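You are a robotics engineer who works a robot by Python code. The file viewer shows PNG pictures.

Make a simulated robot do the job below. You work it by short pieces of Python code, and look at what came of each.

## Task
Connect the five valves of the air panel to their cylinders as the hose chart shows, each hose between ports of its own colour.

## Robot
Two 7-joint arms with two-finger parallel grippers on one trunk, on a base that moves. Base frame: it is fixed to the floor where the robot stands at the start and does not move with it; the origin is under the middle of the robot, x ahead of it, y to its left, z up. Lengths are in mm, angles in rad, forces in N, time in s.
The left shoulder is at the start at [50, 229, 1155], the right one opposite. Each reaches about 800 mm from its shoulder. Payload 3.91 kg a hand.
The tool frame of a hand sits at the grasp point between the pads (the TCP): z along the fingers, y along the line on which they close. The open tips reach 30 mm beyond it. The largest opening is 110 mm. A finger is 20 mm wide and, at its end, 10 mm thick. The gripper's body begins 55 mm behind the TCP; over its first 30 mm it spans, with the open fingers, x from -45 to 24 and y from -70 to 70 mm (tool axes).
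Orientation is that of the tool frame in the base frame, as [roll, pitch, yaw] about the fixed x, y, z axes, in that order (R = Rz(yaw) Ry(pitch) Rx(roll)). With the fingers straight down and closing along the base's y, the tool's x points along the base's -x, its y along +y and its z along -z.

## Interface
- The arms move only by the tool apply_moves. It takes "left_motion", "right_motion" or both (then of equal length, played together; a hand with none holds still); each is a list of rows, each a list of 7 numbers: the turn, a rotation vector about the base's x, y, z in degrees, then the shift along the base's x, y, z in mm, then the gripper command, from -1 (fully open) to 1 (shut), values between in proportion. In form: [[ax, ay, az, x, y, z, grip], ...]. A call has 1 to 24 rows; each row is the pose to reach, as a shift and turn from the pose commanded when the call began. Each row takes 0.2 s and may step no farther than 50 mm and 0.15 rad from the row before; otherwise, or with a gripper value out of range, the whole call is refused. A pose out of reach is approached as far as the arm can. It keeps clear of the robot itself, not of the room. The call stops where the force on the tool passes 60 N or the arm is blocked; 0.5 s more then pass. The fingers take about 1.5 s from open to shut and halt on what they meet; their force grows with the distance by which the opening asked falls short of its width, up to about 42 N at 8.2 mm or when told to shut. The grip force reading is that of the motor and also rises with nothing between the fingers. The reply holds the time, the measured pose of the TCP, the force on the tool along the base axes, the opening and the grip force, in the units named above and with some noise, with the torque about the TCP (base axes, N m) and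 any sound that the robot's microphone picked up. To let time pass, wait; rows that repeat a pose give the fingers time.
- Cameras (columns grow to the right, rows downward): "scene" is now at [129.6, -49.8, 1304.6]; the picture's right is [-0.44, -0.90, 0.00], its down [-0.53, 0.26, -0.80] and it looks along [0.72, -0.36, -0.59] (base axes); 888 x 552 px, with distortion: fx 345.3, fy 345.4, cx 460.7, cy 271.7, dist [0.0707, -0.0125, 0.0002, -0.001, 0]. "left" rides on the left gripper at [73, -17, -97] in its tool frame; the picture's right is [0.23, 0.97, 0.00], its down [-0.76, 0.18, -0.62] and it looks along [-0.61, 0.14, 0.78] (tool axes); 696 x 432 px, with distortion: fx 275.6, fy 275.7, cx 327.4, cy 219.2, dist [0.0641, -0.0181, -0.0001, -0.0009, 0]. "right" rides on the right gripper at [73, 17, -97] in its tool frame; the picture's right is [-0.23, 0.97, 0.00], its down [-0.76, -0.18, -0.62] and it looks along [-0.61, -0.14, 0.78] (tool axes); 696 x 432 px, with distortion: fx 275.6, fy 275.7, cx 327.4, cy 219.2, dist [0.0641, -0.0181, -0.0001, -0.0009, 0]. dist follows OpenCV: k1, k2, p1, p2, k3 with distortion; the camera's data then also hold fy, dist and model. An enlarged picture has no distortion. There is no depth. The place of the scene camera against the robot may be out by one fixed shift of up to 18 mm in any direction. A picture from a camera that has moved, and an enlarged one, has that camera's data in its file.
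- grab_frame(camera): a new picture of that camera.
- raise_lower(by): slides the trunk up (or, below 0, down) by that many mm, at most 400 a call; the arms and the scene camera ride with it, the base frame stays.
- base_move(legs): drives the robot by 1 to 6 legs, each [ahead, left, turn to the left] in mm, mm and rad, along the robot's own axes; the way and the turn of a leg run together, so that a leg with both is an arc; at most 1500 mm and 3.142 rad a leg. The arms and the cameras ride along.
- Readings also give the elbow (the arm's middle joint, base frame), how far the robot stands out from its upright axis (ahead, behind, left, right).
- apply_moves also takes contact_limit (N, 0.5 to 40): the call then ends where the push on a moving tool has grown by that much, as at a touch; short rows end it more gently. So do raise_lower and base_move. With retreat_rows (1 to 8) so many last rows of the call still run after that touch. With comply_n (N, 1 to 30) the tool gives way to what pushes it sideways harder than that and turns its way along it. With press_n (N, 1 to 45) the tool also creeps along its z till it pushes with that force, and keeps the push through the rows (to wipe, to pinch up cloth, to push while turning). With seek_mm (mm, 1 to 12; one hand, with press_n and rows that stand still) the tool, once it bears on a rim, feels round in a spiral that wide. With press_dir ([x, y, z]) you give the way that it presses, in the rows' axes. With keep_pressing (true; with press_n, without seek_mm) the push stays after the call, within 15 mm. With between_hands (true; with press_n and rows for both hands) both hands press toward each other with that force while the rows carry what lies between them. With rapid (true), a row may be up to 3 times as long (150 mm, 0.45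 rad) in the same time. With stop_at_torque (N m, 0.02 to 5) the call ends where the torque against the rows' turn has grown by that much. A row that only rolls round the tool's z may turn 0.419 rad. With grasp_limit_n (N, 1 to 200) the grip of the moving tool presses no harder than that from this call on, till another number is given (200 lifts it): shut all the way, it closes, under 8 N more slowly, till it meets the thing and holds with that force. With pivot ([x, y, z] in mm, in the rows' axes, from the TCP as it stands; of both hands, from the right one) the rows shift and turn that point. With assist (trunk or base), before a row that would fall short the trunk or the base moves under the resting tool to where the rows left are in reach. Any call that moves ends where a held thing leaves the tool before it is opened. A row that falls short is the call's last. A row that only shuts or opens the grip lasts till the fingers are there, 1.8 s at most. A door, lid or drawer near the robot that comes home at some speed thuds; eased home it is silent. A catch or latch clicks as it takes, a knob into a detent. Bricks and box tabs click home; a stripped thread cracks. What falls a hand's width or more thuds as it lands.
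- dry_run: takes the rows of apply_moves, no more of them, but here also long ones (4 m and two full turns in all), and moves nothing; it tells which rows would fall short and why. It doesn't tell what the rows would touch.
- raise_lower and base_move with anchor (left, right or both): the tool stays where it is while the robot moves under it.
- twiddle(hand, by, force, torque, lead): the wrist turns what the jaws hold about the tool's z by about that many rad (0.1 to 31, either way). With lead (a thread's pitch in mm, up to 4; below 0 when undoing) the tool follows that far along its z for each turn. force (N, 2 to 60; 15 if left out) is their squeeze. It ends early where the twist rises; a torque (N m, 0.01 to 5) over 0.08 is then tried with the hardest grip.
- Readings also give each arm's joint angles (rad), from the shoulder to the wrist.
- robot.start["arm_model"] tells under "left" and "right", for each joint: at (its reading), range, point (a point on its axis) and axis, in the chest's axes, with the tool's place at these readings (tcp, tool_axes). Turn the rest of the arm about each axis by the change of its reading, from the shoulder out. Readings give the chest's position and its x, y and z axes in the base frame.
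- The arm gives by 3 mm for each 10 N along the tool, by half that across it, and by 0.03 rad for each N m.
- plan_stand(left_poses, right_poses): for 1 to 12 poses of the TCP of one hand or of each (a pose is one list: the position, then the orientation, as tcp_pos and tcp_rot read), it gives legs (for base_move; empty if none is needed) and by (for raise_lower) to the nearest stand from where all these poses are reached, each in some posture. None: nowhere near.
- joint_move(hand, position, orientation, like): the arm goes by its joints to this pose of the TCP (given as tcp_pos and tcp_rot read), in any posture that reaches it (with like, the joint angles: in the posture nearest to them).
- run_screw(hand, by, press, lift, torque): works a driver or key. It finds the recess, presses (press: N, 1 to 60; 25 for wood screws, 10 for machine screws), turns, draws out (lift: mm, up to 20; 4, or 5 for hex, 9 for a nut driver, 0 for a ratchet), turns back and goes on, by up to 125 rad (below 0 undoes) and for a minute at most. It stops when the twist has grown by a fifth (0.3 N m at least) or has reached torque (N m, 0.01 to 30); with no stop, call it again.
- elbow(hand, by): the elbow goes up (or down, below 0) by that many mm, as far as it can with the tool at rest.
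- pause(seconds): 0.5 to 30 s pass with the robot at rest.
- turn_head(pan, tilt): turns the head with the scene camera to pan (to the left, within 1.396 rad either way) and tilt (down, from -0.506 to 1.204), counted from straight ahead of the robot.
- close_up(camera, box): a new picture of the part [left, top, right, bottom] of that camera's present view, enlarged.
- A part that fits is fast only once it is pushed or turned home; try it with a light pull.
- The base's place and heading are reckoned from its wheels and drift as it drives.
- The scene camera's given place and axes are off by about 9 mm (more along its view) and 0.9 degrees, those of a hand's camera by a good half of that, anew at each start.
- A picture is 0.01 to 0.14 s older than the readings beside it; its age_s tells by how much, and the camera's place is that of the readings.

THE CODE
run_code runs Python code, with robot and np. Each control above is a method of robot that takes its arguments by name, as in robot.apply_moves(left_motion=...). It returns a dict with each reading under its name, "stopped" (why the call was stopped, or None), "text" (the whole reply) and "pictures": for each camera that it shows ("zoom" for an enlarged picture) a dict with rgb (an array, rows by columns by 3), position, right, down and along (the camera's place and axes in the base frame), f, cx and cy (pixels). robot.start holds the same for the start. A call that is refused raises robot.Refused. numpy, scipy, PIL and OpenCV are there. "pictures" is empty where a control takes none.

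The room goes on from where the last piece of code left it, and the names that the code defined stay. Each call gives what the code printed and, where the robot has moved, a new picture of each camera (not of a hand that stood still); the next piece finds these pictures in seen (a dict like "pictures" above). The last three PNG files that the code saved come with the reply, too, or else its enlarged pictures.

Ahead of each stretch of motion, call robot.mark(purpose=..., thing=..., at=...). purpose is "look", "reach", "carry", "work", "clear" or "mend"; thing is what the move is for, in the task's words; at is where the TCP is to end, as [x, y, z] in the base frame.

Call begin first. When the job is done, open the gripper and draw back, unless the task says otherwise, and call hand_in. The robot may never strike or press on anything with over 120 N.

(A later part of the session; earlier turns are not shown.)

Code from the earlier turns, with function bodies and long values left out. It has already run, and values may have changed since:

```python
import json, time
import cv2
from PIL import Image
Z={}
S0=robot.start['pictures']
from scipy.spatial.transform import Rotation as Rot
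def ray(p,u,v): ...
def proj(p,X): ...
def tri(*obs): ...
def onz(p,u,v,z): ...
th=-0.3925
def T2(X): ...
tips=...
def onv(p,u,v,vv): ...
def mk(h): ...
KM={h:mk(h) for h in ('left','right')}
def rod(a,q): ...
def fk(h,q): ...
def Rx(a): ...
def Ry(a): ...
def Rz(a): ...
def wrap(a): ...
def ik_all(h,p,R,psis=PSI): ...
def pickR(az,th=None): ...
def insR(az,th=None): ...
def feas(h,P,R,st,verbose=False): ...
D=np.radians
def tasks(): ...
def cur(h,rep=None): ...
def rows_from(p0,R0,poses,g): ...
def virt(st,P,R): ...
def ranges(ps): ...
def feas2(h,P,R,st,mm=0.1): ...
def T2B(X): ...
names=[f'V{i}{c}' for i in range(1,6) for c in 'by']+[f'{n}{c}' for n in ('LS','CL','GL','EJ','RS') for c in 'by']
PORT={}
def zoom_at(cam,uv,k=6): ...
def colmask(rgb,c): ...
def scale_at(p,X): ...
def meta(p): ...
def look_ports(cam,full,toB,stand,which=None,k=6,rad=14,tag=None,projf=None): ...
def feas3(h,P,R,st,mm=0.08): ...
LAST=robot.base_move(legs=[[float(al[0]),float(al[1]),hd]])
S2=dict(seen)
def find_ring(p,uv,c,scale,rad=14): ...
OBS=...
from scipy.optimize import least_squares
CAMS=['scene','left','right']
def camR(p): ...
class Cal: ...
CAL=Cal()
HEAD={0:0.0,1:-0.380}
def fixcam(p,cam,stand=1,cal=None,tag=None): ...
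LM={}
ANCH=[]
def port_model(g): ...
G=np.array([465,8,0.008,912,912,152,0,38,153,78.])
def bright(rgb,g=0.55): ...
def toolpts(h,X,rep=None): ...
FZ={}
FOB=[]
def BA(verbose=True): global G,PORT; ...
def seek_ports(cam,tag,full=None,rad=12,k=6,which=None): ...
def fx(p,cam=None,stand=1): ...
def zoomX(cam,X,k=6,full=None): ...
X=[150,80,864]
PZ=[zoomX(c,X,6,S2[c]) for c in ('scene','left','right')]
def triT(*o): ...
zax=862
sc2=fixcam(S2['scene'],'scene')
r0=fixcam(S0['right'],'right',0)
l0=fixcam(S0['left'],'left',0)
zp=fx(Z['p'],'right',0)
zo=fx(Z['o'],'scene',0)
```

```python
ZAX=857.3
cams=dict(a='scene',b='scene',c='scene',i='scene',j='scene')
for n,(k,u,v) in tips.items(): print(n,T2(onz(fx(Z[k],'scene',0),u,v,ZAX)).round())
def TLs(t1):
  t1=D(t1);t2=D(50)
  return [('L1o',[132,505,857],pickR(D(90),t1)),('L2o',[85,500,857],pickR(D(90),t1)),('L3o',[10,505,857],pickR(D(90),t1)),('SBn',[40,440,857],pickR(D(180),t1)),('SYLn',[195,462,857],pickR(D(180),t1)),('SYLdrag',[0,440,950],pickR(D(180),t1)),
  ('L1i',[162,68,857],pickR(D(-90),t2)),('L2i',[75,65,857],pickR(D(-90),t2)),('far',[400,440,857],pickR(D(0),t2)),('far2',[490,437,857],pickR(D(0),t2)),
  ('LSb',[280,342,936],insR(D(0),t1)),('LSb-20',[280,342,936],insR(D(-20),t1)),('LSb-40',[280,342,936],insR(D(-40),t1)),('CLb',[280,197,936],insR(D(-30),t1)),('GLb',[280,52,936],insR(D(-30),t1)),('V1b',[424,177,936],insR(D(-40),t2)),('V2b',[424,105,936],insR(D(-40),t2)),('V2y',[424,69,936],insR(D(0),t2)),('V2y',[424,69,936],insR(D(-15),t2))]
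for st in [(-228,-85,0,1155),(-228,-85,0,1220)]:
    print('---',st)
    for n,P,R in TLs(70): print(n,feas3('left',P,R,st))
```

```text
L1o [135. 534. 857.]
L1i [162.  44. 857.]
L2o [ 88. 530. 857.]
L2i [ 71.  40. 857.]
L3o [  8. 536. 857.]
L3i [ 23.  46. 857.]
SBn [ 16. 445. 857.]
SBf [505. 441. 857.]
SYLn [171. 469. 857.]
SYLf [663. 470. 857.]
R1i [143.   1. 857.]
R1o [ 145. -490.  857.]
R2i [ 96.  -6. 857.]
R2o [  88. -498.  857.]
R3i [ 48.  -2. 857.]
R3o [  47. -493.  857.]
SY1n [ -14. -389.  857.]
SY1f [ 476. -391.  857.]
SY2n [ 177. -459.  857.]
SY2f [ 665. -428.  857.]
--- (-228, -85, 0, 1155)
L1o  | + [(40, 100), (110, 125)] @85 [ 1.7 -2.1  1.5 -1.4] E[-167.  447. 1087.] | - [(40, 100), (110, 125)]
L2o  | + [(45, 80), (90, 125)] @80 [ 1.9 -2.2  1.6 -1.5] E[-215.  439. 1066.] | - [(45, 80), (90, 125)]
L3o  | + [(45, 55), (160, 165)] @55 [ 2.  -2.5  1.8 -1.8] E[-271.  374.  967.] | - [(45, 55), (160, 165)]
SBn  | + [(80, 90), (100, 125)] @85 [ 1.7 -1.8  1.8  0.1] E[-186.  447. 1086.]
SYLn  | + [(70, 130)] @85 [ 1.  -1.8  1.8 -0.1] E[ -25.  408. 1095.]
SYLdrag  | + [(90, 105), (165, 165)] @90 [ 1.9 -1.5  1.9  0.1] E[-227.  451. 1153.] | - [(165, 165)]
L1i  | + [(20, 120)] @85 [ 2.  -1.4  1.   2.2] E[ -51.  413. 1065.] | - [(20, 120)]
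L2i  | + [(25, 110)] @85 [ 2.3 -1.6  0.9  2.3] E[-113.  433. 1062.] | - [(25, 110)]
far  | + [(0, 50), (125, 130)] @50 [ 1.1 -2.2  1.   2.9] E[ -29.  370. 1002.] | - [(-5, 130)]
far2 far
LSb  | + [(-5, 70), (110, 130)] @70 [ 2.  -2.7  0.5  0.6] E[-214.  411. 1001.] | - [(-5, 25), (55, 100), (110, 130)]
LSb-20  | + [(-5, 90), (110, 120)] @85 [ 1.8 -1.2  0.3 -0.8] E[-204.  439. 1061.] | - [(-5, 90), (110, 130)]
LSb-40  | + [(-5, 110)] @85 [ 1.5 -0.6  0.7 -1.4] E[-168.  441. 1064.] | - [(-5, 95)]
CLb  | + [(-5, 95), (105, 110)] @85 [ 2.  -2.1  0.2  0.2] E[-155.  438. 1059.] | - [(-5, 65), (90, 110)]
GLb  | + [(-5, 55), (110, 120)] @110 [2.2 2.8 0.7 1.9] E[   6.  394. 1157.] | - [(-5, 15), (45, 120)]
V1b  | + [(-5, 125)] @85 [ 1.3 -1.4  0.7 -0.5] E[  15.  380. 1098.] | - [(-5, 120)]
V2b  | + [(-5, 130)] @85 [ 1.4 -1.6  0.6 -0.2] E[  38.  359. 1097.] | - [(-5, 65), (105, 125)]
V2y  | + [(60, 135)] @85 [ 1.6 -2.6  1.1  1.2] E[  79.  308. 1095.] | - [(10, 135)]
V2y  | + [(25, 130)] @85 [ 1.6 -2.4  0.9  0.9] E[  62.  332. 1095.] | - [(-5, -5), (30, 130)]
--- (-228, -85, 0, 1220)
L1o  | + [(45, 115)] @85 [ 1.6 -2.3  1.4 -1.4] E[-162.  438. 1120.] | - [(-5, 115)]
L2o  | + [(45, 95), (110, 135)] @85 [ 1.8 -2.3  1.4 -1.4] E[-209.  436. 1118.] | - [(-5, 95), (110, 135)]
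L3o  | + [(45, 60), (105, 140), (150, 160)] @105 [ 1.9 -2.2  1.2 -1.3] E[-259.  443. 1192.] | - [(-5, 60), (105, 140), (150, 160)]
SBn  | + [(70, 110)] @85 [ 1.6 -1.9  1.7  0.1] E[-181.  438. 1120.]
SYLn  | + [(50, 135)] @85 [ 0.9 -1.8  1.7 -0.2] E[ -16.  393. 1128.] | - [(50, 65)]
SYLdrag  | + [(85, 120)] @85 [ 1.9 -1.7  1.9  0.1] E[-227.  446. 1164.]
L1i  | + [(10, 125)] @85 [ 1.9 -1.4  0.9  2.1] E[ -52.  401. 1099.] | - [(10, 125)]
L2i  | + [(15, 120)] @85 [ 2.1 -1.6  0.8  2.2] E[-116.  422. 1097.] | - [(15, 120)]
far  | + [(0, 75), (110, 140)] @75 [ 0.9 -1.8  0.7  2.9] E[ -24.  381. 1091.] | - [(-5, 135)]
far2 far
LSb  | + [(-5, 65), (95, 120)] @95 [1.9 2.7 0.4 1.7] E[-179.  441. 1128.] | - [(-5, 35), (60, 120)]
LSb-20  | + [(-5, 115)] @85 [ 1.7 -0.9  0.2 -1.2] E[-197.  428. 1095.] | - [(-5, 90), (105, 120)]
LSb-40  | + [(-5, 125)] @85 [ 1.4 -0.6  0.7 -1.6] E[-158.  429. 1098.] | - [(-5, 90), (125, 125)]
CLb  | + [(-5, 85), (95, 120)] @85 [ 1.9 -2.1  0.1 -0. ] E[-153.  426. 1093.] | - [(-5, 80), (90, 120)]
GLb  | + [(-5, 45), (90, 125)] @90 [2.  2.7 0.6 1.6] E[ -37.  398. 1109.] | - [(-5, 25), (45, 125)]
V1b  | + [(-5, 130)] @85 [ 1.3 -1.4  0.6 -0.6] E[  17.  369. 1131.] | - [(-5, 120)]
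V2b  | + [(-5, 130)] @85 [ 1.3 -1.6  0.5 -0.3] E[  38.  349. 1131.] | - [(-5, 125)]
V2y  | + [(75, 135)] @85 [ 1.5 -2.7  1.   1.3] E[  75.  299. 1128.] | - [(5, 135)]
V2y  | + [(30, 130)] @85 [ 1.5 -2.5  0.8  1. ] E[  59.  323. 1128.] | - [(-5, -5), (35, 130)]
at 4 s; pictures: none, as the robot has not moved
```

```python
from scipy.ndimage import gaussian_filter1d
def ori(g,b,r=0.):  # degrees: heading of camera side, tilt, roll about the heading
    f=np.array([np.cos(D(g)),np.sin(D(g)),0])
    return rod(f,D(r))@insR(D(g),D(b))
def unori(R,gref):
    y=R[:,1];g=np.degrees(np.arctan2(y[0],-y[1]));g=gref+np.degrees(wrap(D(g-gref)))
    f=np.array([np.cos(D(g)),np.sin(D(g)),0]);r=-np.degrees(np.arcsin(np.clip(y[2],-1,1)))
    R1=rod(f,-D(r))@R;b=np.degrees(np.arctan2(R1[:,2]@f,-R1[2,2]));return g,b,r
assert np.allclose(unori(ori(30,-20,10),0),(30,-20,10)),unori(ori(30,-20,10),0)
def grip_geom(t,low=-7.0,front=8.3):
    t=D(t);b=low+10*np.cos(t);a=front-10*np.sin(t)
    s=np.array([-np.sin(t),0,np.cos(t)]);n=np.array([-np.cos(t),0,-np.sin(t)])
    return np.array([0,0,30.])-a*s-b*n,s
HS={h:dict(g=-180. if h=='left' else 180.,off=np.array([0,0,30.]),s=None,grip=-1.) for h in KM}
def curT(h,rep=None):
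    p,R=cur(h,rep);return T2(p),Rz(-th)@R
def state(h):
    p,R=curT(h);g,b,r=unori(R,HS[h]['g']);return np.concatenate([p+R@HS[h]['off'],[g,b,r]])
def gw(w): return float(np.clip(1-w/55.,-1,1))
def pose_of(x,off):
    R=ori(*x[3:6]);return x[:3]-R@off,R
def path(h,wps,smooth=0.9,vmax=44,wmax=0.135,start=None,off=None,ease=True):
    off=HS[h]['off'] if off is None else off
    W=np.array([state(h) if start is None else start]+[list(w)+[0]*(6-len(w)) for w in wps],float)
    def dist(a,b):
        pa,Ra=pose_of(a,off);pb,Rb=pose_of(b,off)
        return max(np.linalg.norm(pa-pb)/vmax,Rot.from_matrix(Ra@Rb.T).magnitude()/wmax,1e-4)
    X=[W[0]]
    for a,b in zip(W[:-1],W[1:]):
        L=sum(dist(a+(b-a)*i/6,a+(b-a)*(i+1)/6) for i in range(6));n=max(int(round(L*10)),2)
        X+=[a+(b-a)*(i+1)/n for i in range(n)]
    X=np.array(X)
    if smooth>0 and len(W)>2:
        k=min(len(X)-1,60);Y=np.concatenate([2*X[0]-X[k:0:-1],X,2*X[-1]-X[-2:-k-2:-1]])
        X=gaussian_filter1d(Y,smooth*10,axis=0,mode='nearest')[k:k+len(X)];X[0]=W[0];X[-1]=W[-1]
    s=np.concatenate([[0],np.cumsum([dist(a,b) for a,b in zip(X[:-1],X[1:])])]);L=s[-1]
    for n in range(1,200):
        v=np.array([min(1,(i+0.9)/2,(n-1-i+0.7)/2.4) if ease else 1 for i in range(n)])
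        if v.sum()>=L:break
    t=np.cumsum(v)/v.sum()*L
    return np.stack([np.interp(t,s,X[:,j]) for j in range(6)],1)
def to_rows(h,X,grips,off=None,shift=(0,0,0),offs=None):
    off=HS[h]['off'] if off is None else off
    p0,R0=cur(h);rows=[];prev=np.zeros(3)
    for i,(x,g) in enumerate(zip(X,np.broadcast_to(grips,len(X)))):
        p,R=pose_of(np.array(list(x)+[0]*(6-len(x)),float),off);p=T2B(p+shift);R=Rz(th)@R
        rv=Rot.from_matrix(R@R0.T).as_rotvec();a=np.linalg.norm(rv)
        if a>1e-6:
            alt=rv*(a-2*np.pi)/a
            if np.linalg.norm(alt-prev)<np.linalg.norm(rv-prev):rv=alt
        prev=rv
        rows.append([float(c) for c in np.degrees(rv)]+[float(c) for c in p-p0]+[float(g)])
    return rows
def dry(h,X,shift=(0,0,0),off=None):
    X=np.array([list(x)+[0]*(6-len(x)) for x in X],float)
    if len(X)>24:X=X[np.round(np.linspace(0,len(X)-1,25)[1:]).astype(int)]
    t=robot.dry_run(**{h+'_motion':to_rows(h,X,HS[h]['grip'],off,shift)})['text'];return t
print(state('left'),state('right'))
off,s=grip_geom(60);print(off,s)
for t1 in (55,60,65):
  for ph in (-30,-45):
    seq=[[135,200,1080,-135,-15],[135,480,930,-90,t1-90],[135,510,857,-90,t1-90],[135,490,930,-90,t1-90],[200,420,1000,(ph-90)/2,t1-45],[280,342,980,ph,t1],[280,342,936,ph,t1],[240,370,990,ph,t1],[180,250,1000,20,10],[162,85,930,90,-40],[162,68,857,90,-40],[162,80,930,90,-40],[300,100,1030,20,5],[424,105,990,-35,50],[424,105,936,-35,50]]
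    print(t1,ph,dry('left',seq,shift=(0,87,0),off=off))
```

```text
[ 123.09  -12.81 1176.3  -179.26   -0.11    0.02] [  42.78 -313.33 1173.3   180.68    0.     -0.03]
[-1.31  0.   28.45] [-0.87  0.    0.5 ]
55 -30 every row is in reach
55 -45 every row is in reach
60 -30 every row is in reach
60 -45 every row is in reach
65 -30 every row is in reach
65 -45 every row is in reach
at 4 s; pictures: scene
```

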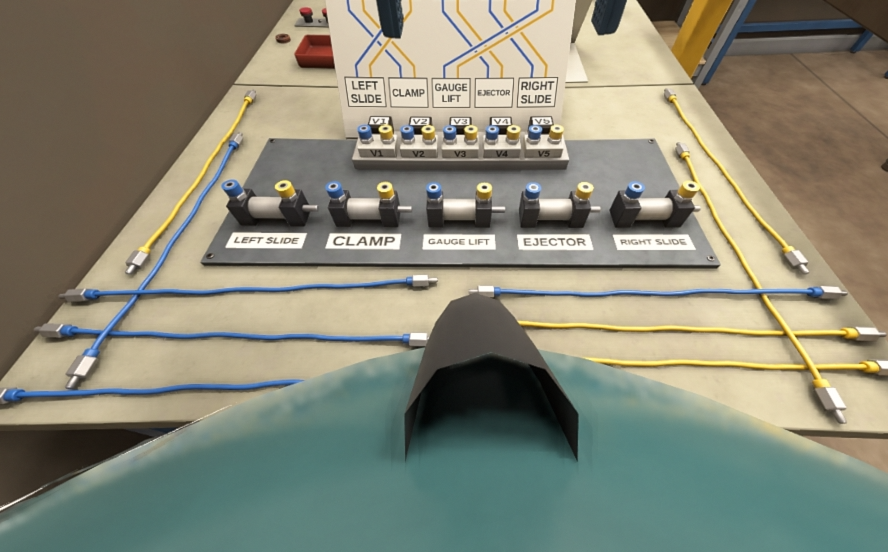

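```python
from scipy.optimize import minimize
ang=np.linspace(0,2*np.pi,20,endpoint=False)
def ring(s,r,a=ang): return np.stack([np.full(len(a),s),r*np.cos(a),r*np.sin(a)],1)
hexa=np.arange(6)*np.pi/3
PARTS=dict(stem=np.concatenate([ring(11.3,3.65),ring(22.8,3.65),ring(23.9,2.6)]),
 hex=np.concatenate([ring(-11.25,9.0,hexa),ring(-10.5,9.7,hexa),ring(10.5,9.7,hexa),ring(11.25,9.0,hexa)]),
 col=np.concatenate([ring(-11.3,7.0),ring(-19.3,7.0),ring(-20.4,5.9)]))
def plugR(az,el,roll): return Rz(D(az))@Ry(-D(el))@Rx(D(roll))
def Tcam(p):  # corrected picture -> table frame camera
    q=dict(p);Q=Rz(-th);q.update(position=T2(p['position']),right=Q@p['right'],down=Q@p['down'],along=Q@p['along']);return q
def pj(q,X):
    c=(np.atleast_2d(X)-q['position'])@camR(q);return c[:,:2]/c[:,2:]*q['f']+[q['cx'],q['cy']]
def feat(q):
    if 'F' not in q:
        a=q['rgb'].astype(np.float32)+12;s=a.sum(2)
        F=np.stack([np.log(s)*0.35,(a[...,0]-a[...,2])/s*3,(a[...,1]-a[...,0])/s*3],2)
        q['F']=cv2.GaussianBlur(F,(0,0),0.9)
    return q['F']
def outline(q,P,R,parts=None,n=48):
    out=[]
    for k in (parts or PARTS):
        uv=pj(q,PARTS[k]@R.T+P).astype(np.float32);Hh=cv2.convexHull(uv)[:,0].astype(float)
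        Hh=np.concatenate([Hh,Hh[:1]]);d=np.diff(Hh,axis=0);L=np.linalg.norm(d,axis=1)+1e-9;cs=np.concatenate([[0],np.cumsum(L)])
        t=(np.arange(n)+.5)/n*cs[-1];i=np.searchsorted(cs,t)-1
        pt=Hh[i]+d[i]*((t-cs[i])/L[i])[:,None];nn=np.stack([d[i,1],-d[i,0]],1)/L[i][:,None]
        out.append((pt,nn,Hh))
    return out
def samp(F,pt): return cv2.remap(F,pt[None,:,0].astype(np.float32),pt[None,:,1].astype(np.float32),cv2.INTER_LINEAR,borderMode=cv2.BORDER_REPLICATE)[0]
def escore(qs,P,R,dl,parts=None):
    S=0
    for q in qs:
        sc=q['f']/((P-q['position'])@q['along']);F=feat(q);o=outline(q,P,R,parts)
        pt=np.concatenate([x[0] for x in o]);nn=np.concatenate([x[1] for x in o])
        c=np.linalg.norm(samp(F,pt+nn*dl*sc)-samp(F,pt-nn*dl*sc),axis=1)
        S+=np.mean(np.tanh(c/0.3))
    return S/len(qs)
def fit_plug(qs,x0,free=(0,1,3),span=3.,parts=None,frame=None,tries=6):
    x0=np.array(list(x0)+[0]*(6-len(x0)),float);free=list(free);sc=np.array([1,1,1,2.5,2.5,8])[free]
    def mkx(z): x=x0.copy();x[free]+=z*sc;return x
    def pose(x):
        P,R=x[:3],plugR(*x[3:])
        return (P,R) if frame is None else (frame[0]+frame[1]@P,frame[1]@R)
    f=lambda z,dl:-escore(qs,*pose(mkx(z)),dl,parts)
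    rng=np.random.default_rng(0);c=[np.zeros(len(free))]+[rng.uniform(-span,span,len(free)) for _ in range(250)]
    c=sorted(c,key=lambda z:f(z,1.2))[:tries];best=[]
    for z in c:
        for dl,st in ((0.9,0.7),(0.4,0.3)):
            r=minimize(f,z,args=(dl,),method='Nelder-Mead',options=dict(initial_simplex=z+np.vstack([np.zeros(len(z)),st*np.eye(len(z))]),xatol=0.03,fatol=1e-4,maxfev=350));z=r.x
        best.append((r.fun,z))
    fu,z=min(best,key=lambda a:a[0]);x=mkx(z);return x,round(-fu,3),pose(x)
def tile(q,P,R=None,half=40,size=440,extra=None):
    sc=q['f']/((P-q['position'])@q['along']);c=pj(q,P)[0];k=size/(2*half*sc)
    M=np.array([[k,0,size/2-k*c[0]],[0,k,size/2-k*c[1]]]);im=np.ascontiguousarray(cv2.warpAffine(bright(q['rgb'],0.8),M,(size,size),flags=cv2.INTER_CUBIC))
    tr=lambda uv:(((uv-c)*k+size/2)*16).astype(np.int32)
    if R is not None:
        for _,_,Hh in outline(q,P,R): cv2.polylines(im,[tr(Hh)],True,(255,0,0),1,cv2.LINE_AA,4)
    if extra is not None:
        for a in tr(pj(q,extra)):cv2.circle(im,tuple(int(v) for v in a),32,(0,255,0),-1,cv2.LINE_AA,4)
    return im
def show(ims,name='show.png',cols=3):
    while len(ims)%cols and len(ims)>cols: ims=ims+[np.zeros_like(ims[0])]
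    Image.fromarray(np.concatenate([np.concatenate(ims[i:i+cols],1) for i in range(0,len(ims),cols)],0)).save(name)
def zq(cam,X,k=6,full=None): return Tcam(zoomX(cam,X,k,full))
PL={}
t0=time.time()
qs=[Tcam(p) for p in PZ]
x,sc_,(P,R)=fit_plug(qs,[162,68,857.3,-87],free=(0,1,2,3,4,5));print(x,sc_,time.time()-t0);PL['L1i']=x
ims=[tile(q,P,R) for q in qs]
qs=[zq(c,[135,510,857],6,S2[c]) for c in ('scene','left')]+[Tcam(fx(Z['r'],'scene',0))]
x,sc_,(P,R)=fit_plug(qs,[135,510,857.3,90],free=(0,1,2,3,4,5));print(x,sc_);PL['L1o']=x
show(ims+[tile(q,P,R) for q in qs])
```

```text
[162.34  68.84 854.64 -83.71  -5.54  -5.25] 0.377 6.73109245300293
[138.3  510.49 855.85  93.1   -1.71  -4.38] 0.343
at 4 s; pictures: show.png
```

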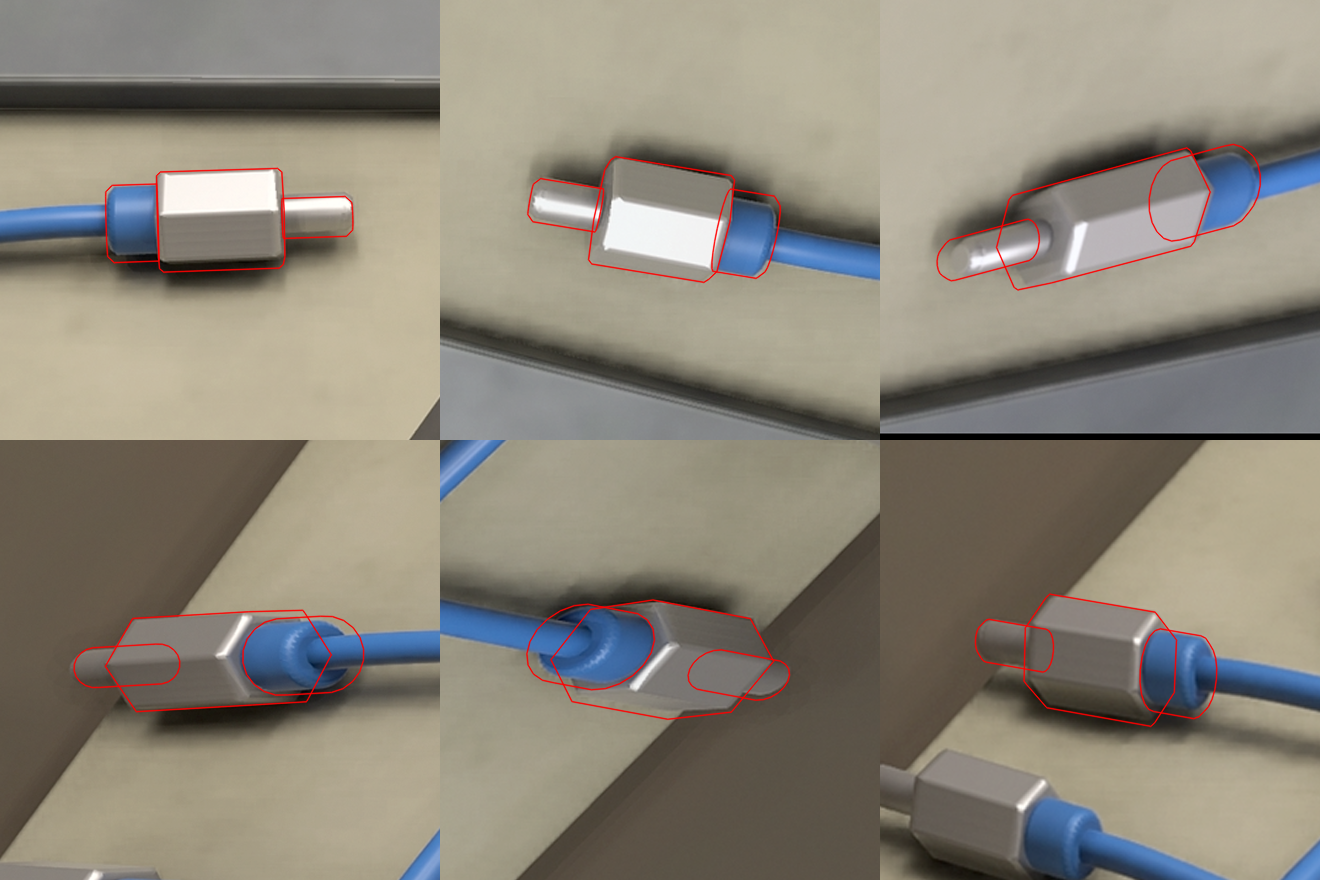

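```python
def set_parts(rs,rh,rc,lh,ls,lc):
    global PARTS
    PARTS=dict(stem=np.concatenate([ring(lh,rs),ring(ls-0.8,rs),ring(ls,rs-0.8)]),
     hex=np.concatenate([ring(-lh,rh-0.6,hexa),ring(-lh+.6,rh,hexa),ring(lh-.6,rh,hexa),ring(lh,rh-0.6,hexa)]),
     col=np.concatenate([ring(-lh,rc),ring(-lc+0.9,rc),ring(-lc,rc-0.9)]))
def feat(q):
    if 'F' not in q:
        a=q['rgb'].astype(np.float32)+10;s=a.sum(2)
        F=np.stack([np.log(s)*0.2,(a[...,0]-a[...,2])/s*3,(a[...,1]-a[...,0])/s*3],2)
        q['F']=cv2.GaussianBlur(F,(0,0),0.7)
    return q['F']
def escore(qs,P,R,dl,parts=None):
    S=0
    for q in qs:
        sc=q['f']/((P-q['position'])@q['along']);F=feat(q);o=outline(q,P,R,parts)
        pt=np.concatenate([x[0] for x in o]);nn=np.concatenate([x[1] for x in o]);m=len(pt)
        v=samp(F,np.concatenate([pt+nn*dl*sc,pt-nn*dl*sc]))
        S+=np.mean(np.tanh(np.linalg.norm(v[:m]-v[m:],axis=1)/0.25))
    return S/len(qs)
qs=[Tcam(p) for p in PZ]+[Tcam(fx(Z['q'],'scene',0))]
def f(z,dl):
    set_parts(*z[4:]);return -escore(qs,z[:3],plugR(z[3],0,0),dl)
z=np.array([161.8,68.2,857.3,-87.5,3.2,8.5,6.1,11.1,23.6,20.3])
for dl in (0.5,0.3,0.25):
    z=minimize(f,z,args=(dl,),method='Nelder-Mead',options=dict(initial_simplex=z+np.vstack([np.zeros(10),0.3*np.eye(10)]),maxfev=1500)).x
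print(z,f(z,0.3))
show([tile(q,z[:3],plugR(z[3],0,0),half=30,size=500) for q in qs],cols=2)
```

```text
[161.88  68.45 856.65 -86.92   3.42   9.16   6.18  10.9   23.54  19.64] -0.44007227
at 4 s; pictures: show.png
```

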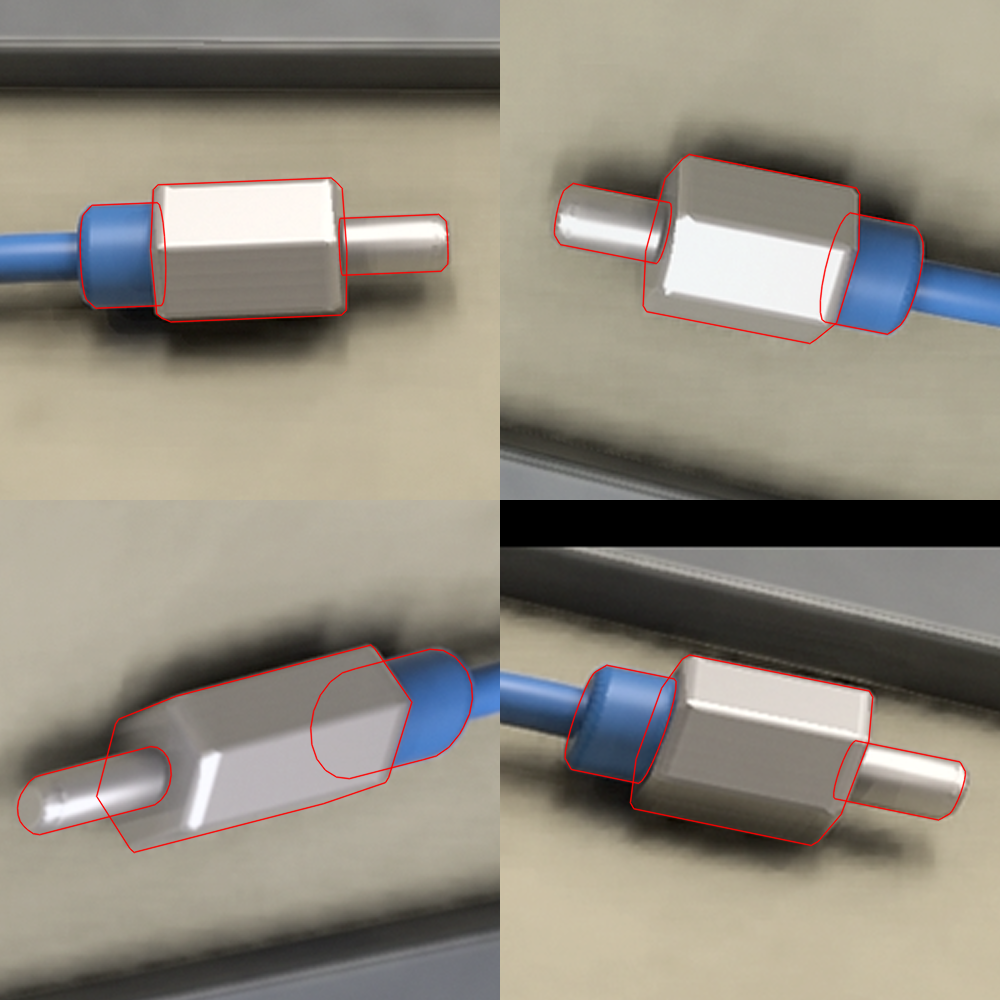

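```python
set_parts(3.4,9.1,6.15,11.0,23.6,19.7)
ZAX=857.0
init=dict(L1o=(135,534,90),L1i=(162,44,-87),L2o=(88,530,85),L2i=(71,40,-90),L3o=(8,536,90),L3i=(23,46,-88),SBn=(16,445,180),SYLn=(171,469,180),R1i=(143,1,90),R1o=(145,-490,-90),R2i=(96,-6,90),R2o=(88,-498,-90),R3i=(48,-2,90),R3o=(47,-493,-90),SY1n=(-14,-389,180),SY2n=(177,-459,180))
ims=[]
for n,(u,v,a) in init.items():
    c=np.array([u-23.6*np.cos(D(a)),v-23.6*np.sin(D(a)),ZAX])
    qs=[Tcam(fx(Z[tips[n][0]],'scene',0))]
    if n[0]=='L' and n[2]=='i' or n[0]=='R' and n[2]=='i': qs.append(Tcam(fx(Z['q'],'scene',0)))
    elif n in('L1o','L2o','L3o','SBn','SYLn'): qs.append(Tcam(fx(Z['r'],'scene',0)))
    else: qs.append(zq('right',c,6,S2['right']))
    x,sc_,(P,R)=fit_plug(qs,list(c)+[a],free=(0,1,3),span=4,tries=3);PL[n]=x;print(n,x[:4],sc_)
    ims.append(tile(qs[1],P,R,size=300))
show(ims,cols=4)
# stands: planar map from the odometry of stand k to the frame of stand 1
STAND=1;CAL.st={0:CAL.st0.copy(),1:np.zeros(3)}
def fixcam(p,cam,stand=None,cal=None,tag=None):
    stand=STAND if stand is None else stand
    cal=cal or CAL;e=cal.cam[cam];R=camR(p)
    pos=np.array(p['position'])+R@e[:3];R2=R@Rot.from_rotvec(e[3:]).as_matrix()
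    if cam=='scene': pos=pos+Rz(HEAD[stand])@cal.shift
    if tag in cal.tag:
        t=cal.tag[tag];pos=pos+t[:3];R2=Rot.from_rotvec(t[3:]).as_matrix()@R2
    s=cal.st[stand];Q=Rz(s[2]);pos=Q@pos+np.array([s[0],s[1],0]);R2=Q@R2
    q=dict(p);q.update(position=pos,right=R2[:,0],down=R2[:,1],along=R2[:,2]);return q
def fx(p,cam=None,stand=None): return fixcam(p,cam or p['cam'],stand)
def O2T(p,R=None):
    s=CAL.st[STAND];X=T2(Rz(s[2])@np.array(p,float)+[s[0],s[1],0])
    return X if R is None else (X,Rz(s[2]-th)@R)
def T2O(p,R=None):
    s=CAL.st[STAND];X=Rz(-s[2])@(T2B(p)-[s[0],s[1],0])
    return X if R is None else (X,Rz(th-s[2])@R)
def curT(h,rep=None): return O2T(*cur(h,rep))
def to_rows(h,X,grips,off=None,shift=(0,0,0)):
    off=HS[h]['off'] if off is None else off
    p0,R0=cur(h);rows=[];prev=np.zeros(3)
    for i,(x,g) in enumerate(zip(X,np.broadcast_to(grips,len(X)))):
        p,R=pose_of(np.array(list(x)+[0]*(6-len(x)),float),off);p,R=T2O(p+shift,R)
        rv=Rot.from_matrix(R@R0.T).as_rotvec();a=np.linalg.norm(rv)
        if a>1e-6:
            alt=rv*(a-2*np.pi)/a
            if np.linalg.norm(alt-prev)<np.linalg.norm(rv-prev):rv=alt
        prev=rv
        rows.append([float(c) for c in np.degrees(rv)]+[float(c) for c in p-p0]+[float(g)])
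    return rows
def seek_ports(cam,tag,full=None,rad=12,k=6,which=None):
    full=full or robot.grab_frame(camera=cam)['pictures'][cam]
    o,pics=look_ports(cam,full,T2B,STAND,which=which,k=k,rad=rad,tag=tag,projf=lambda p,X:proj(fixcam(p,cam),X))
    return o
def BA(verbose=True):
    global G,PORT
    tags=sorted(set(o['tag'] for o in OBS));sts=[k for k in sorted(CAL.st) if k!=1]
    def unpack(x):
        c=Cal();c.cam={k:x[10+6*i:16+6*i] for i,k in enumerate(CAMS)};c.shift=x[28:31];c.fing=x[31:34]
        c.tag={t:x[34+6*i:40+6*i] for i,t in enumerate(tags)};k=34+6*len(tags)
        c.st={1:np.zeros(3)};c.st.update({s:x[k+3*i:k+3*i+3] for i,s in enumerate(sts)})
        return c,port_model(x[:10])
    x0=np.concatenate([G]+[CAL.cam[k] for k in CAMS]+[CAL.shift,CAL.fing]+[CAL.tag.get(t,np.zeros(6)) for t in tags]+[CAL.st[s] for s in sts])
    def nrm(o):
        d=ray(dict(o['p'],right=np.array([1.,0,0]),down=np.array([0,1.,0]),along=np.array([0,0,1.])),*o['uv'])[1];return d[:2]/d[2]
    grp={}
    for o in OBS: grp.setdefault((o['tag'],tuple(np.round(o['p']['position'],3))),[]).append((o,nrm(o)))
    fn=[nrm(o) for o in FOB]
    def res(x,detail=False):
        c,P=unpack(x);r=[];det=[]
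        for key,L in grp.items():
            o=L[0][0];q=fixcam(o['p'],o['cam'],o['stand'],c,o['tag'])
            X=(T2B(np.array([P[a['id']] for a,_ in L]))-q['position'])@camR(q)
            e=(X[:,:2]/X[:,2:]-np.array([m for _,m in L]))*X[:,2:]
            r.append((e/0.12).ravel());det.append((key[0],[a['id'] for a,_ in L],e))
        fe=[]
        for o,m in zip(FOB,fn):
            q=fixcam(o['p'],o['cam'],1,c);p,R=o['pose']
            X=(p+R@np.array([o['sx']*c.fing[0],o['sy']*(o['w']+c.fing[1]),c.fing[2]])-q['position'])@camR(q)
            e=(X[:2]/X[2]-m)*X[2];r.append(e/0.5);fe.append(e)
        if detail:return det,np.array(fe)
        for k in CAMS:
            s=(6,0.01) if k=='scene' else (3.5,0.006)
            r.append(c.cam[k][:3]/s[0]);r.append(c.cam[k][3:]/s[1])
        r.append(c.shift/8);r.append((c.fing-[10,0.6,30])/[0.7,0.6,0.7]);r.append([(x[8]-145)/0.1])
        for s in sts:r.append(c.st[s]/np.array([20,20,0.03]))
        for t in tags:r.append(c.tag[t][:3]/0.5);r.append(c.tag[t][3:]/0.0012)
        return np.concatenate(r)
    s=least_squares(res,x0,loss='soft_l1',f_scale=2,x_scale='jac')
    c,P=unpack(s.x);CAL.__dict__.update(c.__dict__);G=s.x[:10];PORT=P
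    sd=np.sqrt(np.diag(np.linalg.inv(s.jac.T@s.jac)))
    print('G',G.round(2),np.degrees(G[2]).round(2),'sd',sd[:5].round(2),'cost',round(s.cost,1),len(s.fun))
    if verbose:
        for k in CAMS:print(k,CAL.cam[k][:3],np.degrees(CAL.cam[k][3:]))
        print('shift',CAL.shift,'st',{k:(v[:2],np.degrees(v[2]).round(2)) for k,v in CAL.st.items()},'fing',CAL.fing)
        det,fe=res(s.x,True)
        for t,ids,e in det[-int(verbose)*4:]:
            n=np.linalg.norm(e,axis=1);print(t,len(ids),'mean',n.mean().round(2),'worst',ids[n.argmax()],n.max().round(2),CAL.tag[t][:3],np.degrees(CAL.tag[t][3:]))
BA()
def report(rep=None):
    rep=rep or LAST
    print('t',rep['clock'],'stopped:',rep['stopped'])
    std=set(robot.start.keys())
    ex={k:v for k,v in rep.items() if k not in std}
    if ex:print('EXTRA',ex)
    for h in KM:
        print(h,'x',state(h).round(1),'w',rep[h+'_gripper_width'],'gf',rep[h+'_grasp_force'],'F',(Rz(-th)@rep[h+'_wrist_force']).round(1),'q',np.array(rep[h+'_joint angles']),'E',O2T(rep[h+'_elbow']).round())
    print('chest',O2T(rep['chest position']).round(1))
def drive(ahead,left,turn=0.):
    global LAST,STAND
    LAST=robot.base_move(legs=[[float(ahead),float(left),float(turn)]])
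    k=max(CAL.st)+1;CAL.st[k]=CAL.st[STAND].copy();STAND=k
    ax=np.array(LAST['chest axes']);HEAD[k]=float(np.arctan2(ax[0][1],ax[0][0]))
robot.mark(purpose='reach',thing='blue hose for V2 and LEFT SLIDE',at=[float(c) for c in T2O(curT('left')[0]+[0,-87,0])])
drive(0,-87)
report()
```

```text
L1o [137.32 509.76 857.    95.84] 0.465
L1i [161.44  67.95 857.   -87.93] 0.536
L2o [ 86.93 505.17 857.    86.91] 0.49
L2i [ 72.5   63.59 857.   -92.37] 0.55
L3o [  9.36 511.21 857.    91.92] 0.49
L3i [ 23.84  69.49 857.   -89.56] 0.52
SBn [ 40.69 446.21 857.   180.39] 0.372
SYLn [195.65 470.43 857.   179.66] 0.337
R1i [143.64 -23.25 857.    91.03] 0.451
R1o [ 146.64 -465.56  857.    -92.46] 0.429
R2i [ 96.15 -30.18 857.    89.56] 0.437
R2o [  88.88 -471.98  857.    -91.66] 0.458
R3i [ 47.98 -25.95 857.    90.62] 0.444
R3o [  47.55 -467.68  857.    -90.27] 0.457
SY1n [  10.79 -389.64  857.    178.34] 0.369
SY2n [ 201.02 -456.97  857.    183.34] 0.352
G [424.43  14.67  -0.   923.49 923.61 144.11   0.    36.01 145.    74.  ] -0.09 sd [1.07 0.79 0.   1.53 1.45] cost 8.3 244
scene [-1.43  3.42  2.24] [-0.14 -0.27  0.32]
left [-6.72  2.28  3.94] [ 0.06 -0.1   0.2 ]
right [ 2.9   1.45 -4.48] [0.   0.13 0.28]
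shift [-1.63 -0.01 -5.29] st {1: (array([0., 0.]), np.float64(0.0)), 0: (array([-2.12,  1.28]), np.float64(0.23))} fing [ 9.76  0.56 30.06]
left0 1 mean 0.01 worst GLy 0.01 [ 0.05 -0.04  0.09] [-0.02 -0.02  0.  ]
scene2 20 mean 0.03 worst V5y 0.11 [ 0.03 -0.05  0.08] [-0.    0.02  0.  ]
left2 16 mean 0.02 worst RSb 0.04 [ 0.02  0.05 -0.09] [ 0.03  0.01 -0.  ]
right2 8 mean 0.02 worst GLy 0.05 [-0.05  0.    0.01] [ 0. -0. -0.]
t 5.5 stopped: None
left x [ 124.9  -98.1 1177.5 -179.3   -0.1    0. ] w 110.2 gf 0.0 F [ 0.  -0.3  0. ] q [ 2.03  0.17 -1.31  1.57 -1.09  1.88 -1.6 ] E [  93.  184. 1297.]
right x [  43.6 -398.6 1173.4  180.7    0.    -0. ] w 109.7 gf 0.1 F [-0.3  0.1 -0.1] q [ 0.1   2.    0.58  2.11 -0.82  1.85 -2.37] E [-169. -589. 1294.]
chest [-226.5  -83.3 1155.9]
at 5 s; pictures: scene, right, left, show.png
```

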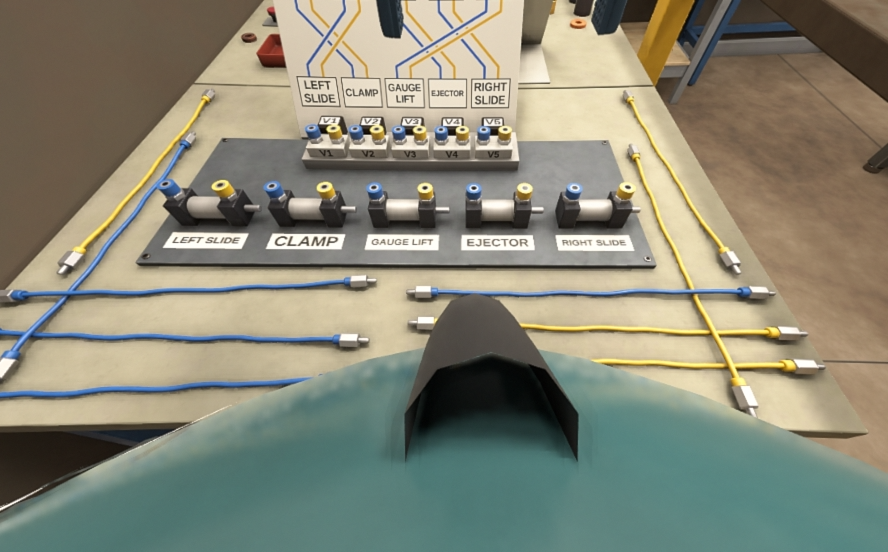

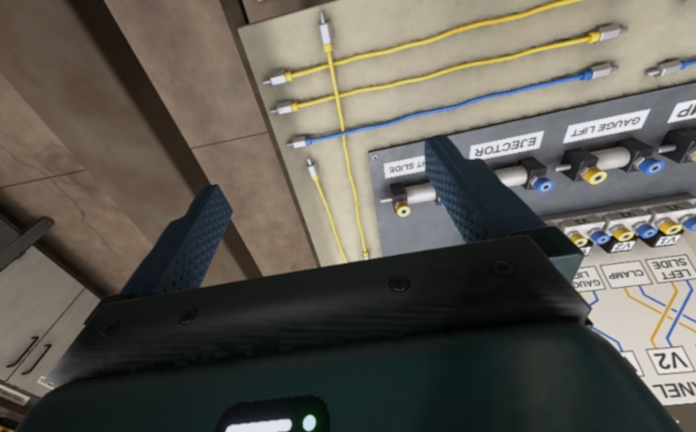

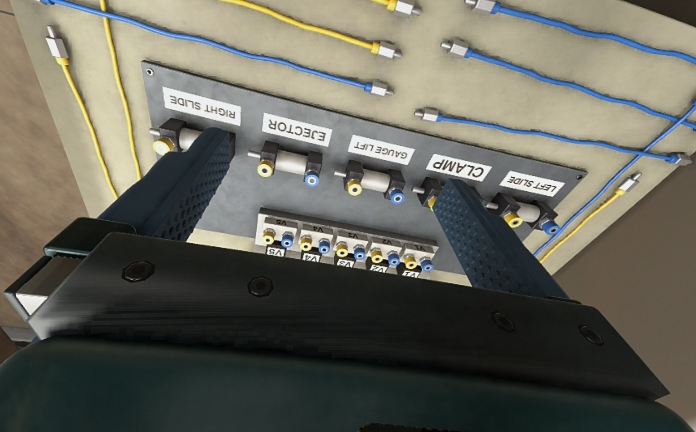

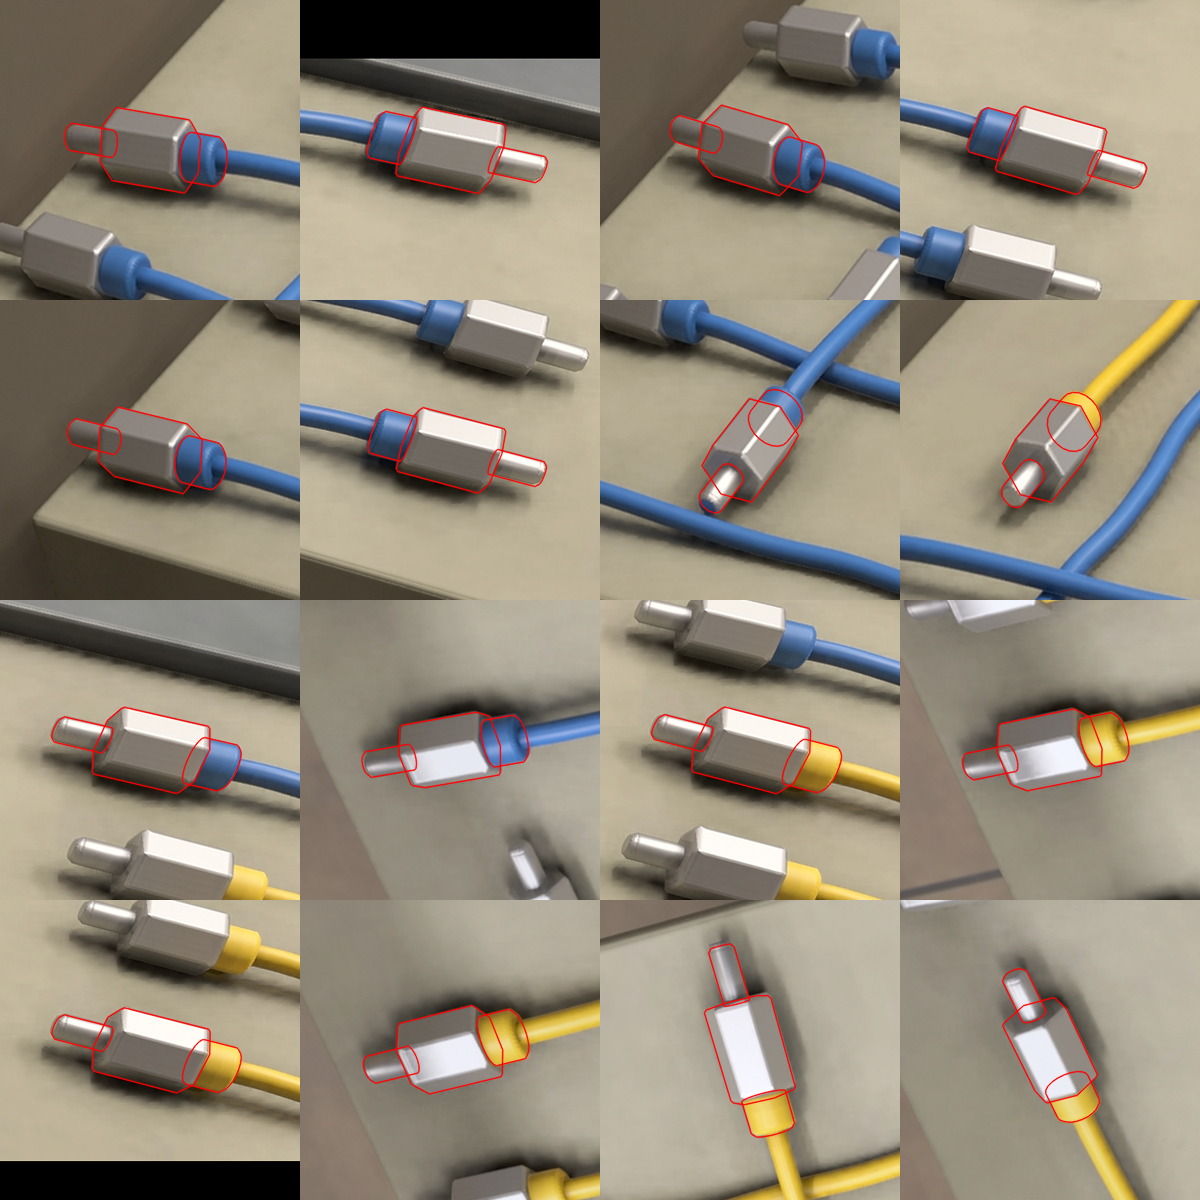

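```python
for cam in CAMS:
    o=seek_ports(cam,cam+'3',seen[cam],rad=16);print(cam,len(o));OBS+=o
BA()
def mark(purpose,thing,h,x):
    p,R=pose_of(np.array(list(x)+[0]*(6-len(x)),float),HS[h]['off'])
    robot.mark(purpose=purpose,thing=thing,at=[float(c) for c in T2O(p)])
def run(h,X,grips=None,check=True,**kw):
    global LAST
    grips=np.array(np.broadcast_to(HS[h]['grip'] if grips is None else grips,len(X)),float)
    if check:
        t=dry(h,X)
        if 'every row' not in t: print('DRY',t);return False
    nc=int(np.ceil(len(X)/24))
    for idx in np.array_split(np.arange(len(X)),nc):
        LAST=robot.apply_moves(**{h+'_motion':to_rows(h,X[idx],grips[idx])},**kw)
        HS[h]['g']=X[idx[-1]][3];HS[h]['grip']=float(grips[idx[-1]])
        if LAST['stopped']: print('STOPPED',LAST['stopped']);return False
    return True
def ramp(n,a,b,i0=0,i1=None):
    i1=n-1 if i1 is None else i1
    return a+(b-a)*np.clip((np.arange(n)-i0+1)/max(i1-i0+1,1),0,1)
def grip_geom(t,low=-6.3,front=8.0):
    t=D(t);b=low+10*np.cos(t);a=front-10*np.sin(t)
    s=np.array([-np.sin(t),0,np.cos(t)]);n=np.array([-np.cos(t),0,-np.sin(t)])
    return np.array([0,0,30.])-a*s-b*n,s
h='left';HS[h]['off'],HS[h]['s']=grip_geom(60);HS[h]['th']=60
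x=PL['L1o'];gp=np.array([x[0],x[1],ZAX,x[3]-180,-30,0])
hov=gp+[0,-12,42,0,0,0]
X=path(h,[[135,250,1050,-125,-18],hov+[0,-40,50,0,0,0],hov]);print(len(X))
mark('reach','blue hose for V2 and LEFT SLIDE, outer plug',h,gp)
run(h,X,ramp(len(X),-1,gw(36),0,10));report()
```

```text
scene 20
left 17
right 8
G [424.24  15.09  -0.   923.07 923.2  144.07  -0.01  36.   144.99  73.99] -0.05 sd [0.95 0.73 0.   1.45 1.38] cost 13.3 355
scene [-1.5   3.42  2.38] [-0.15 -0.3   0.28]
left [-6.77  2.52  4.04] [ 0.12 -0.06  0.14]
right [ 2.89  1.48 -4.07] [0.06 0.13 0.24]
shift [-1.74  0.1  -5.48] st {1: (array([0., 0.]), np.float64(0.0)), 0: (array([-2.3 ,  0.95]), np.float64(0.23)), 2: (array([-0.11, -0.46]), np.float64(-0.03))} fing [ 9.74  0.48 30.06]
right2 8 mean 0.02 worst GLy 0.06 [0.02 0.07 0.01] [ 0.02 -0.04  0.02]
scene3 20 mean 0.03 worst V3b 0.06 [ 0.06  0.21 -0.  ] [-0.    0.    0.02]
left3 17 mean 0.04 worst GLb 0.08 [ 0.21 -0.12  0.64] [-0.04  0.02  0.02]
right3 8 mean 0.02 worst EJb 0.06 [-0.27 -0.09 -0.2 ] [-0.01  0.06 -0.02]
17
t 9.3 stopped: None
EXTRA {"left joints allow a turn about the tool's z of": [1.745, -4.014]}
left x [136.4 498.5 897.7 -84.2 -30.1   0. ] w 35.8 gf 0.0 F [0.5 0.3 0.3] q [ 1.68  1.48 -1.91  1.78 -2.09  1.57 -1.12] E [-140.  453. 1158.]
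right x [  43.3 -399.4 1173.5  180.6    0.    -0. ] w 109.7 gf 0.1 F [-0.4 -0.7  0. ] q [ 0.1   2.    0.58  2.11 -0.82  1.86 -2.37] E [-171. -587. 1295.]
chest [-226.6  -83.9 1155.8]
at 9 s; pictures: scene, left, 146_zoom.png, 147_zoom.png, 148_zoom.png
```

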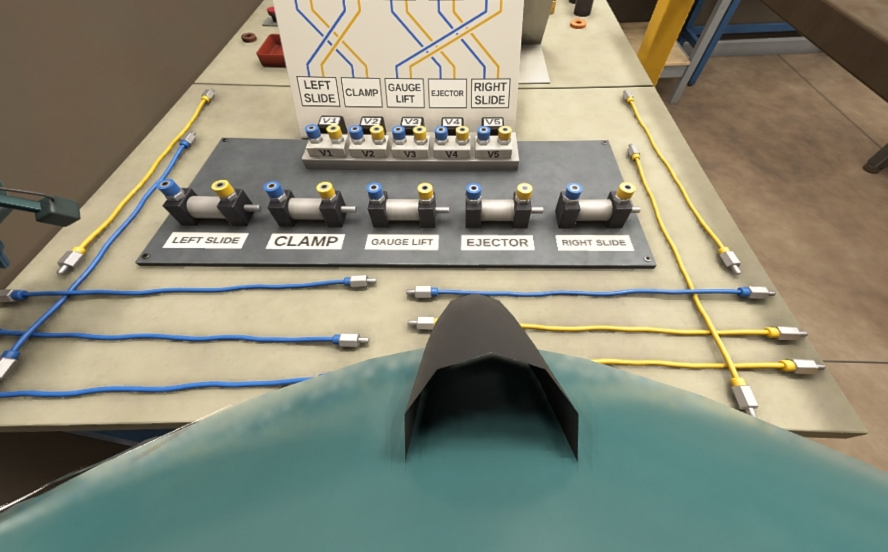

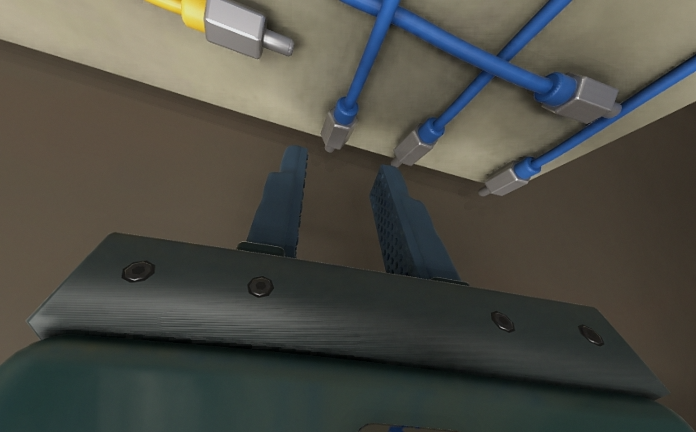

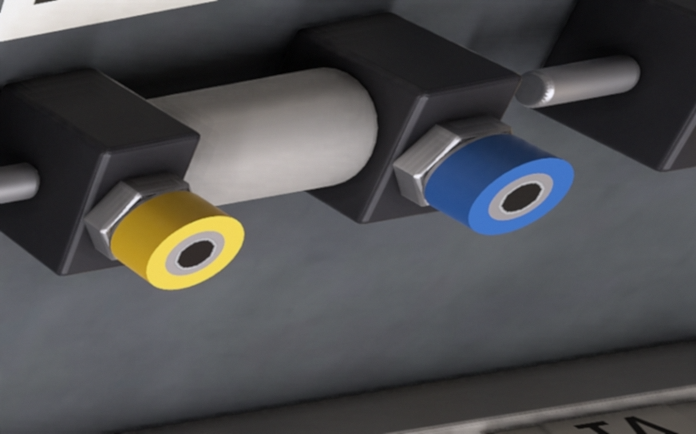

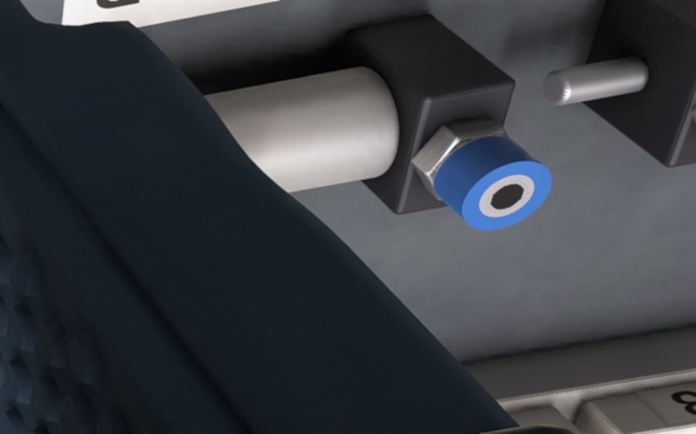

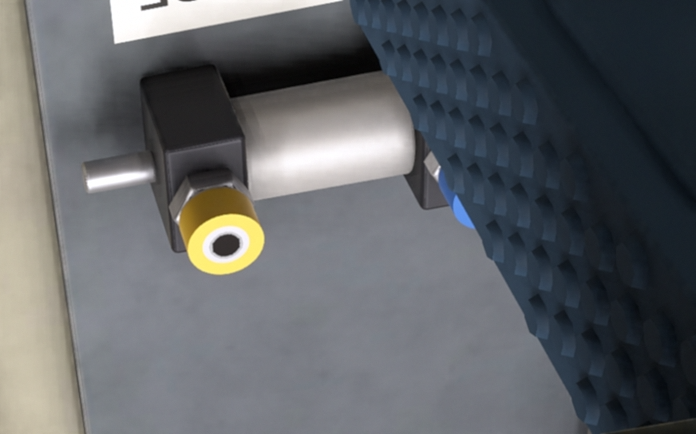

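```python
def measure(x0,cams,free=(0,1,3),span=2.,ks=None,tries=3,name='show.png',save=True):
    x0=np.array(list(x0)+[0]*(6-len(x0)),float);qs=[]
    for c in cams:
        full=robot.grab_frame(camera=c)['pictures'][c];q=Tcam(fixcam(full,c))
        d=(x0[:3]-q['position'])@q['along'];k=float(np.clip(6*d/(q['f']*1.05),1.5,6))
        qs.append(zq(c,x0[:3],k,full))
    x,sc_,(P,R)=fit_plug(qs,x0,free=free,span=span,tries=tries);print('plug',x.round(2),sc_)
    ims=[tile(q,P,R,size=400) for q in qs]
    if save:show(ims,name)
    return x,ims
x,i1=measure(PL['L1o'],['left','scene'],free=(0,1,2,3,4))
x2,i2=measure(PL['SYLn'],['left','scene'],free=(0,1,2,3))
print(PL['L1o'],PL['SYLn'])
show(i1+i2,cols=2)
```

```text
plug [137.54 512.41 855.86  93.46  -1.38   0.  ] 0.436
plug [198.62 475.42 853.21 179.36   0.     0.  ] 0.41
[137.32 509.76 857.    95.84   0.     0.  ] [195.65 470.43 857.   179.66   0.     0.  ]
at 9 s; pictures: show.png
```

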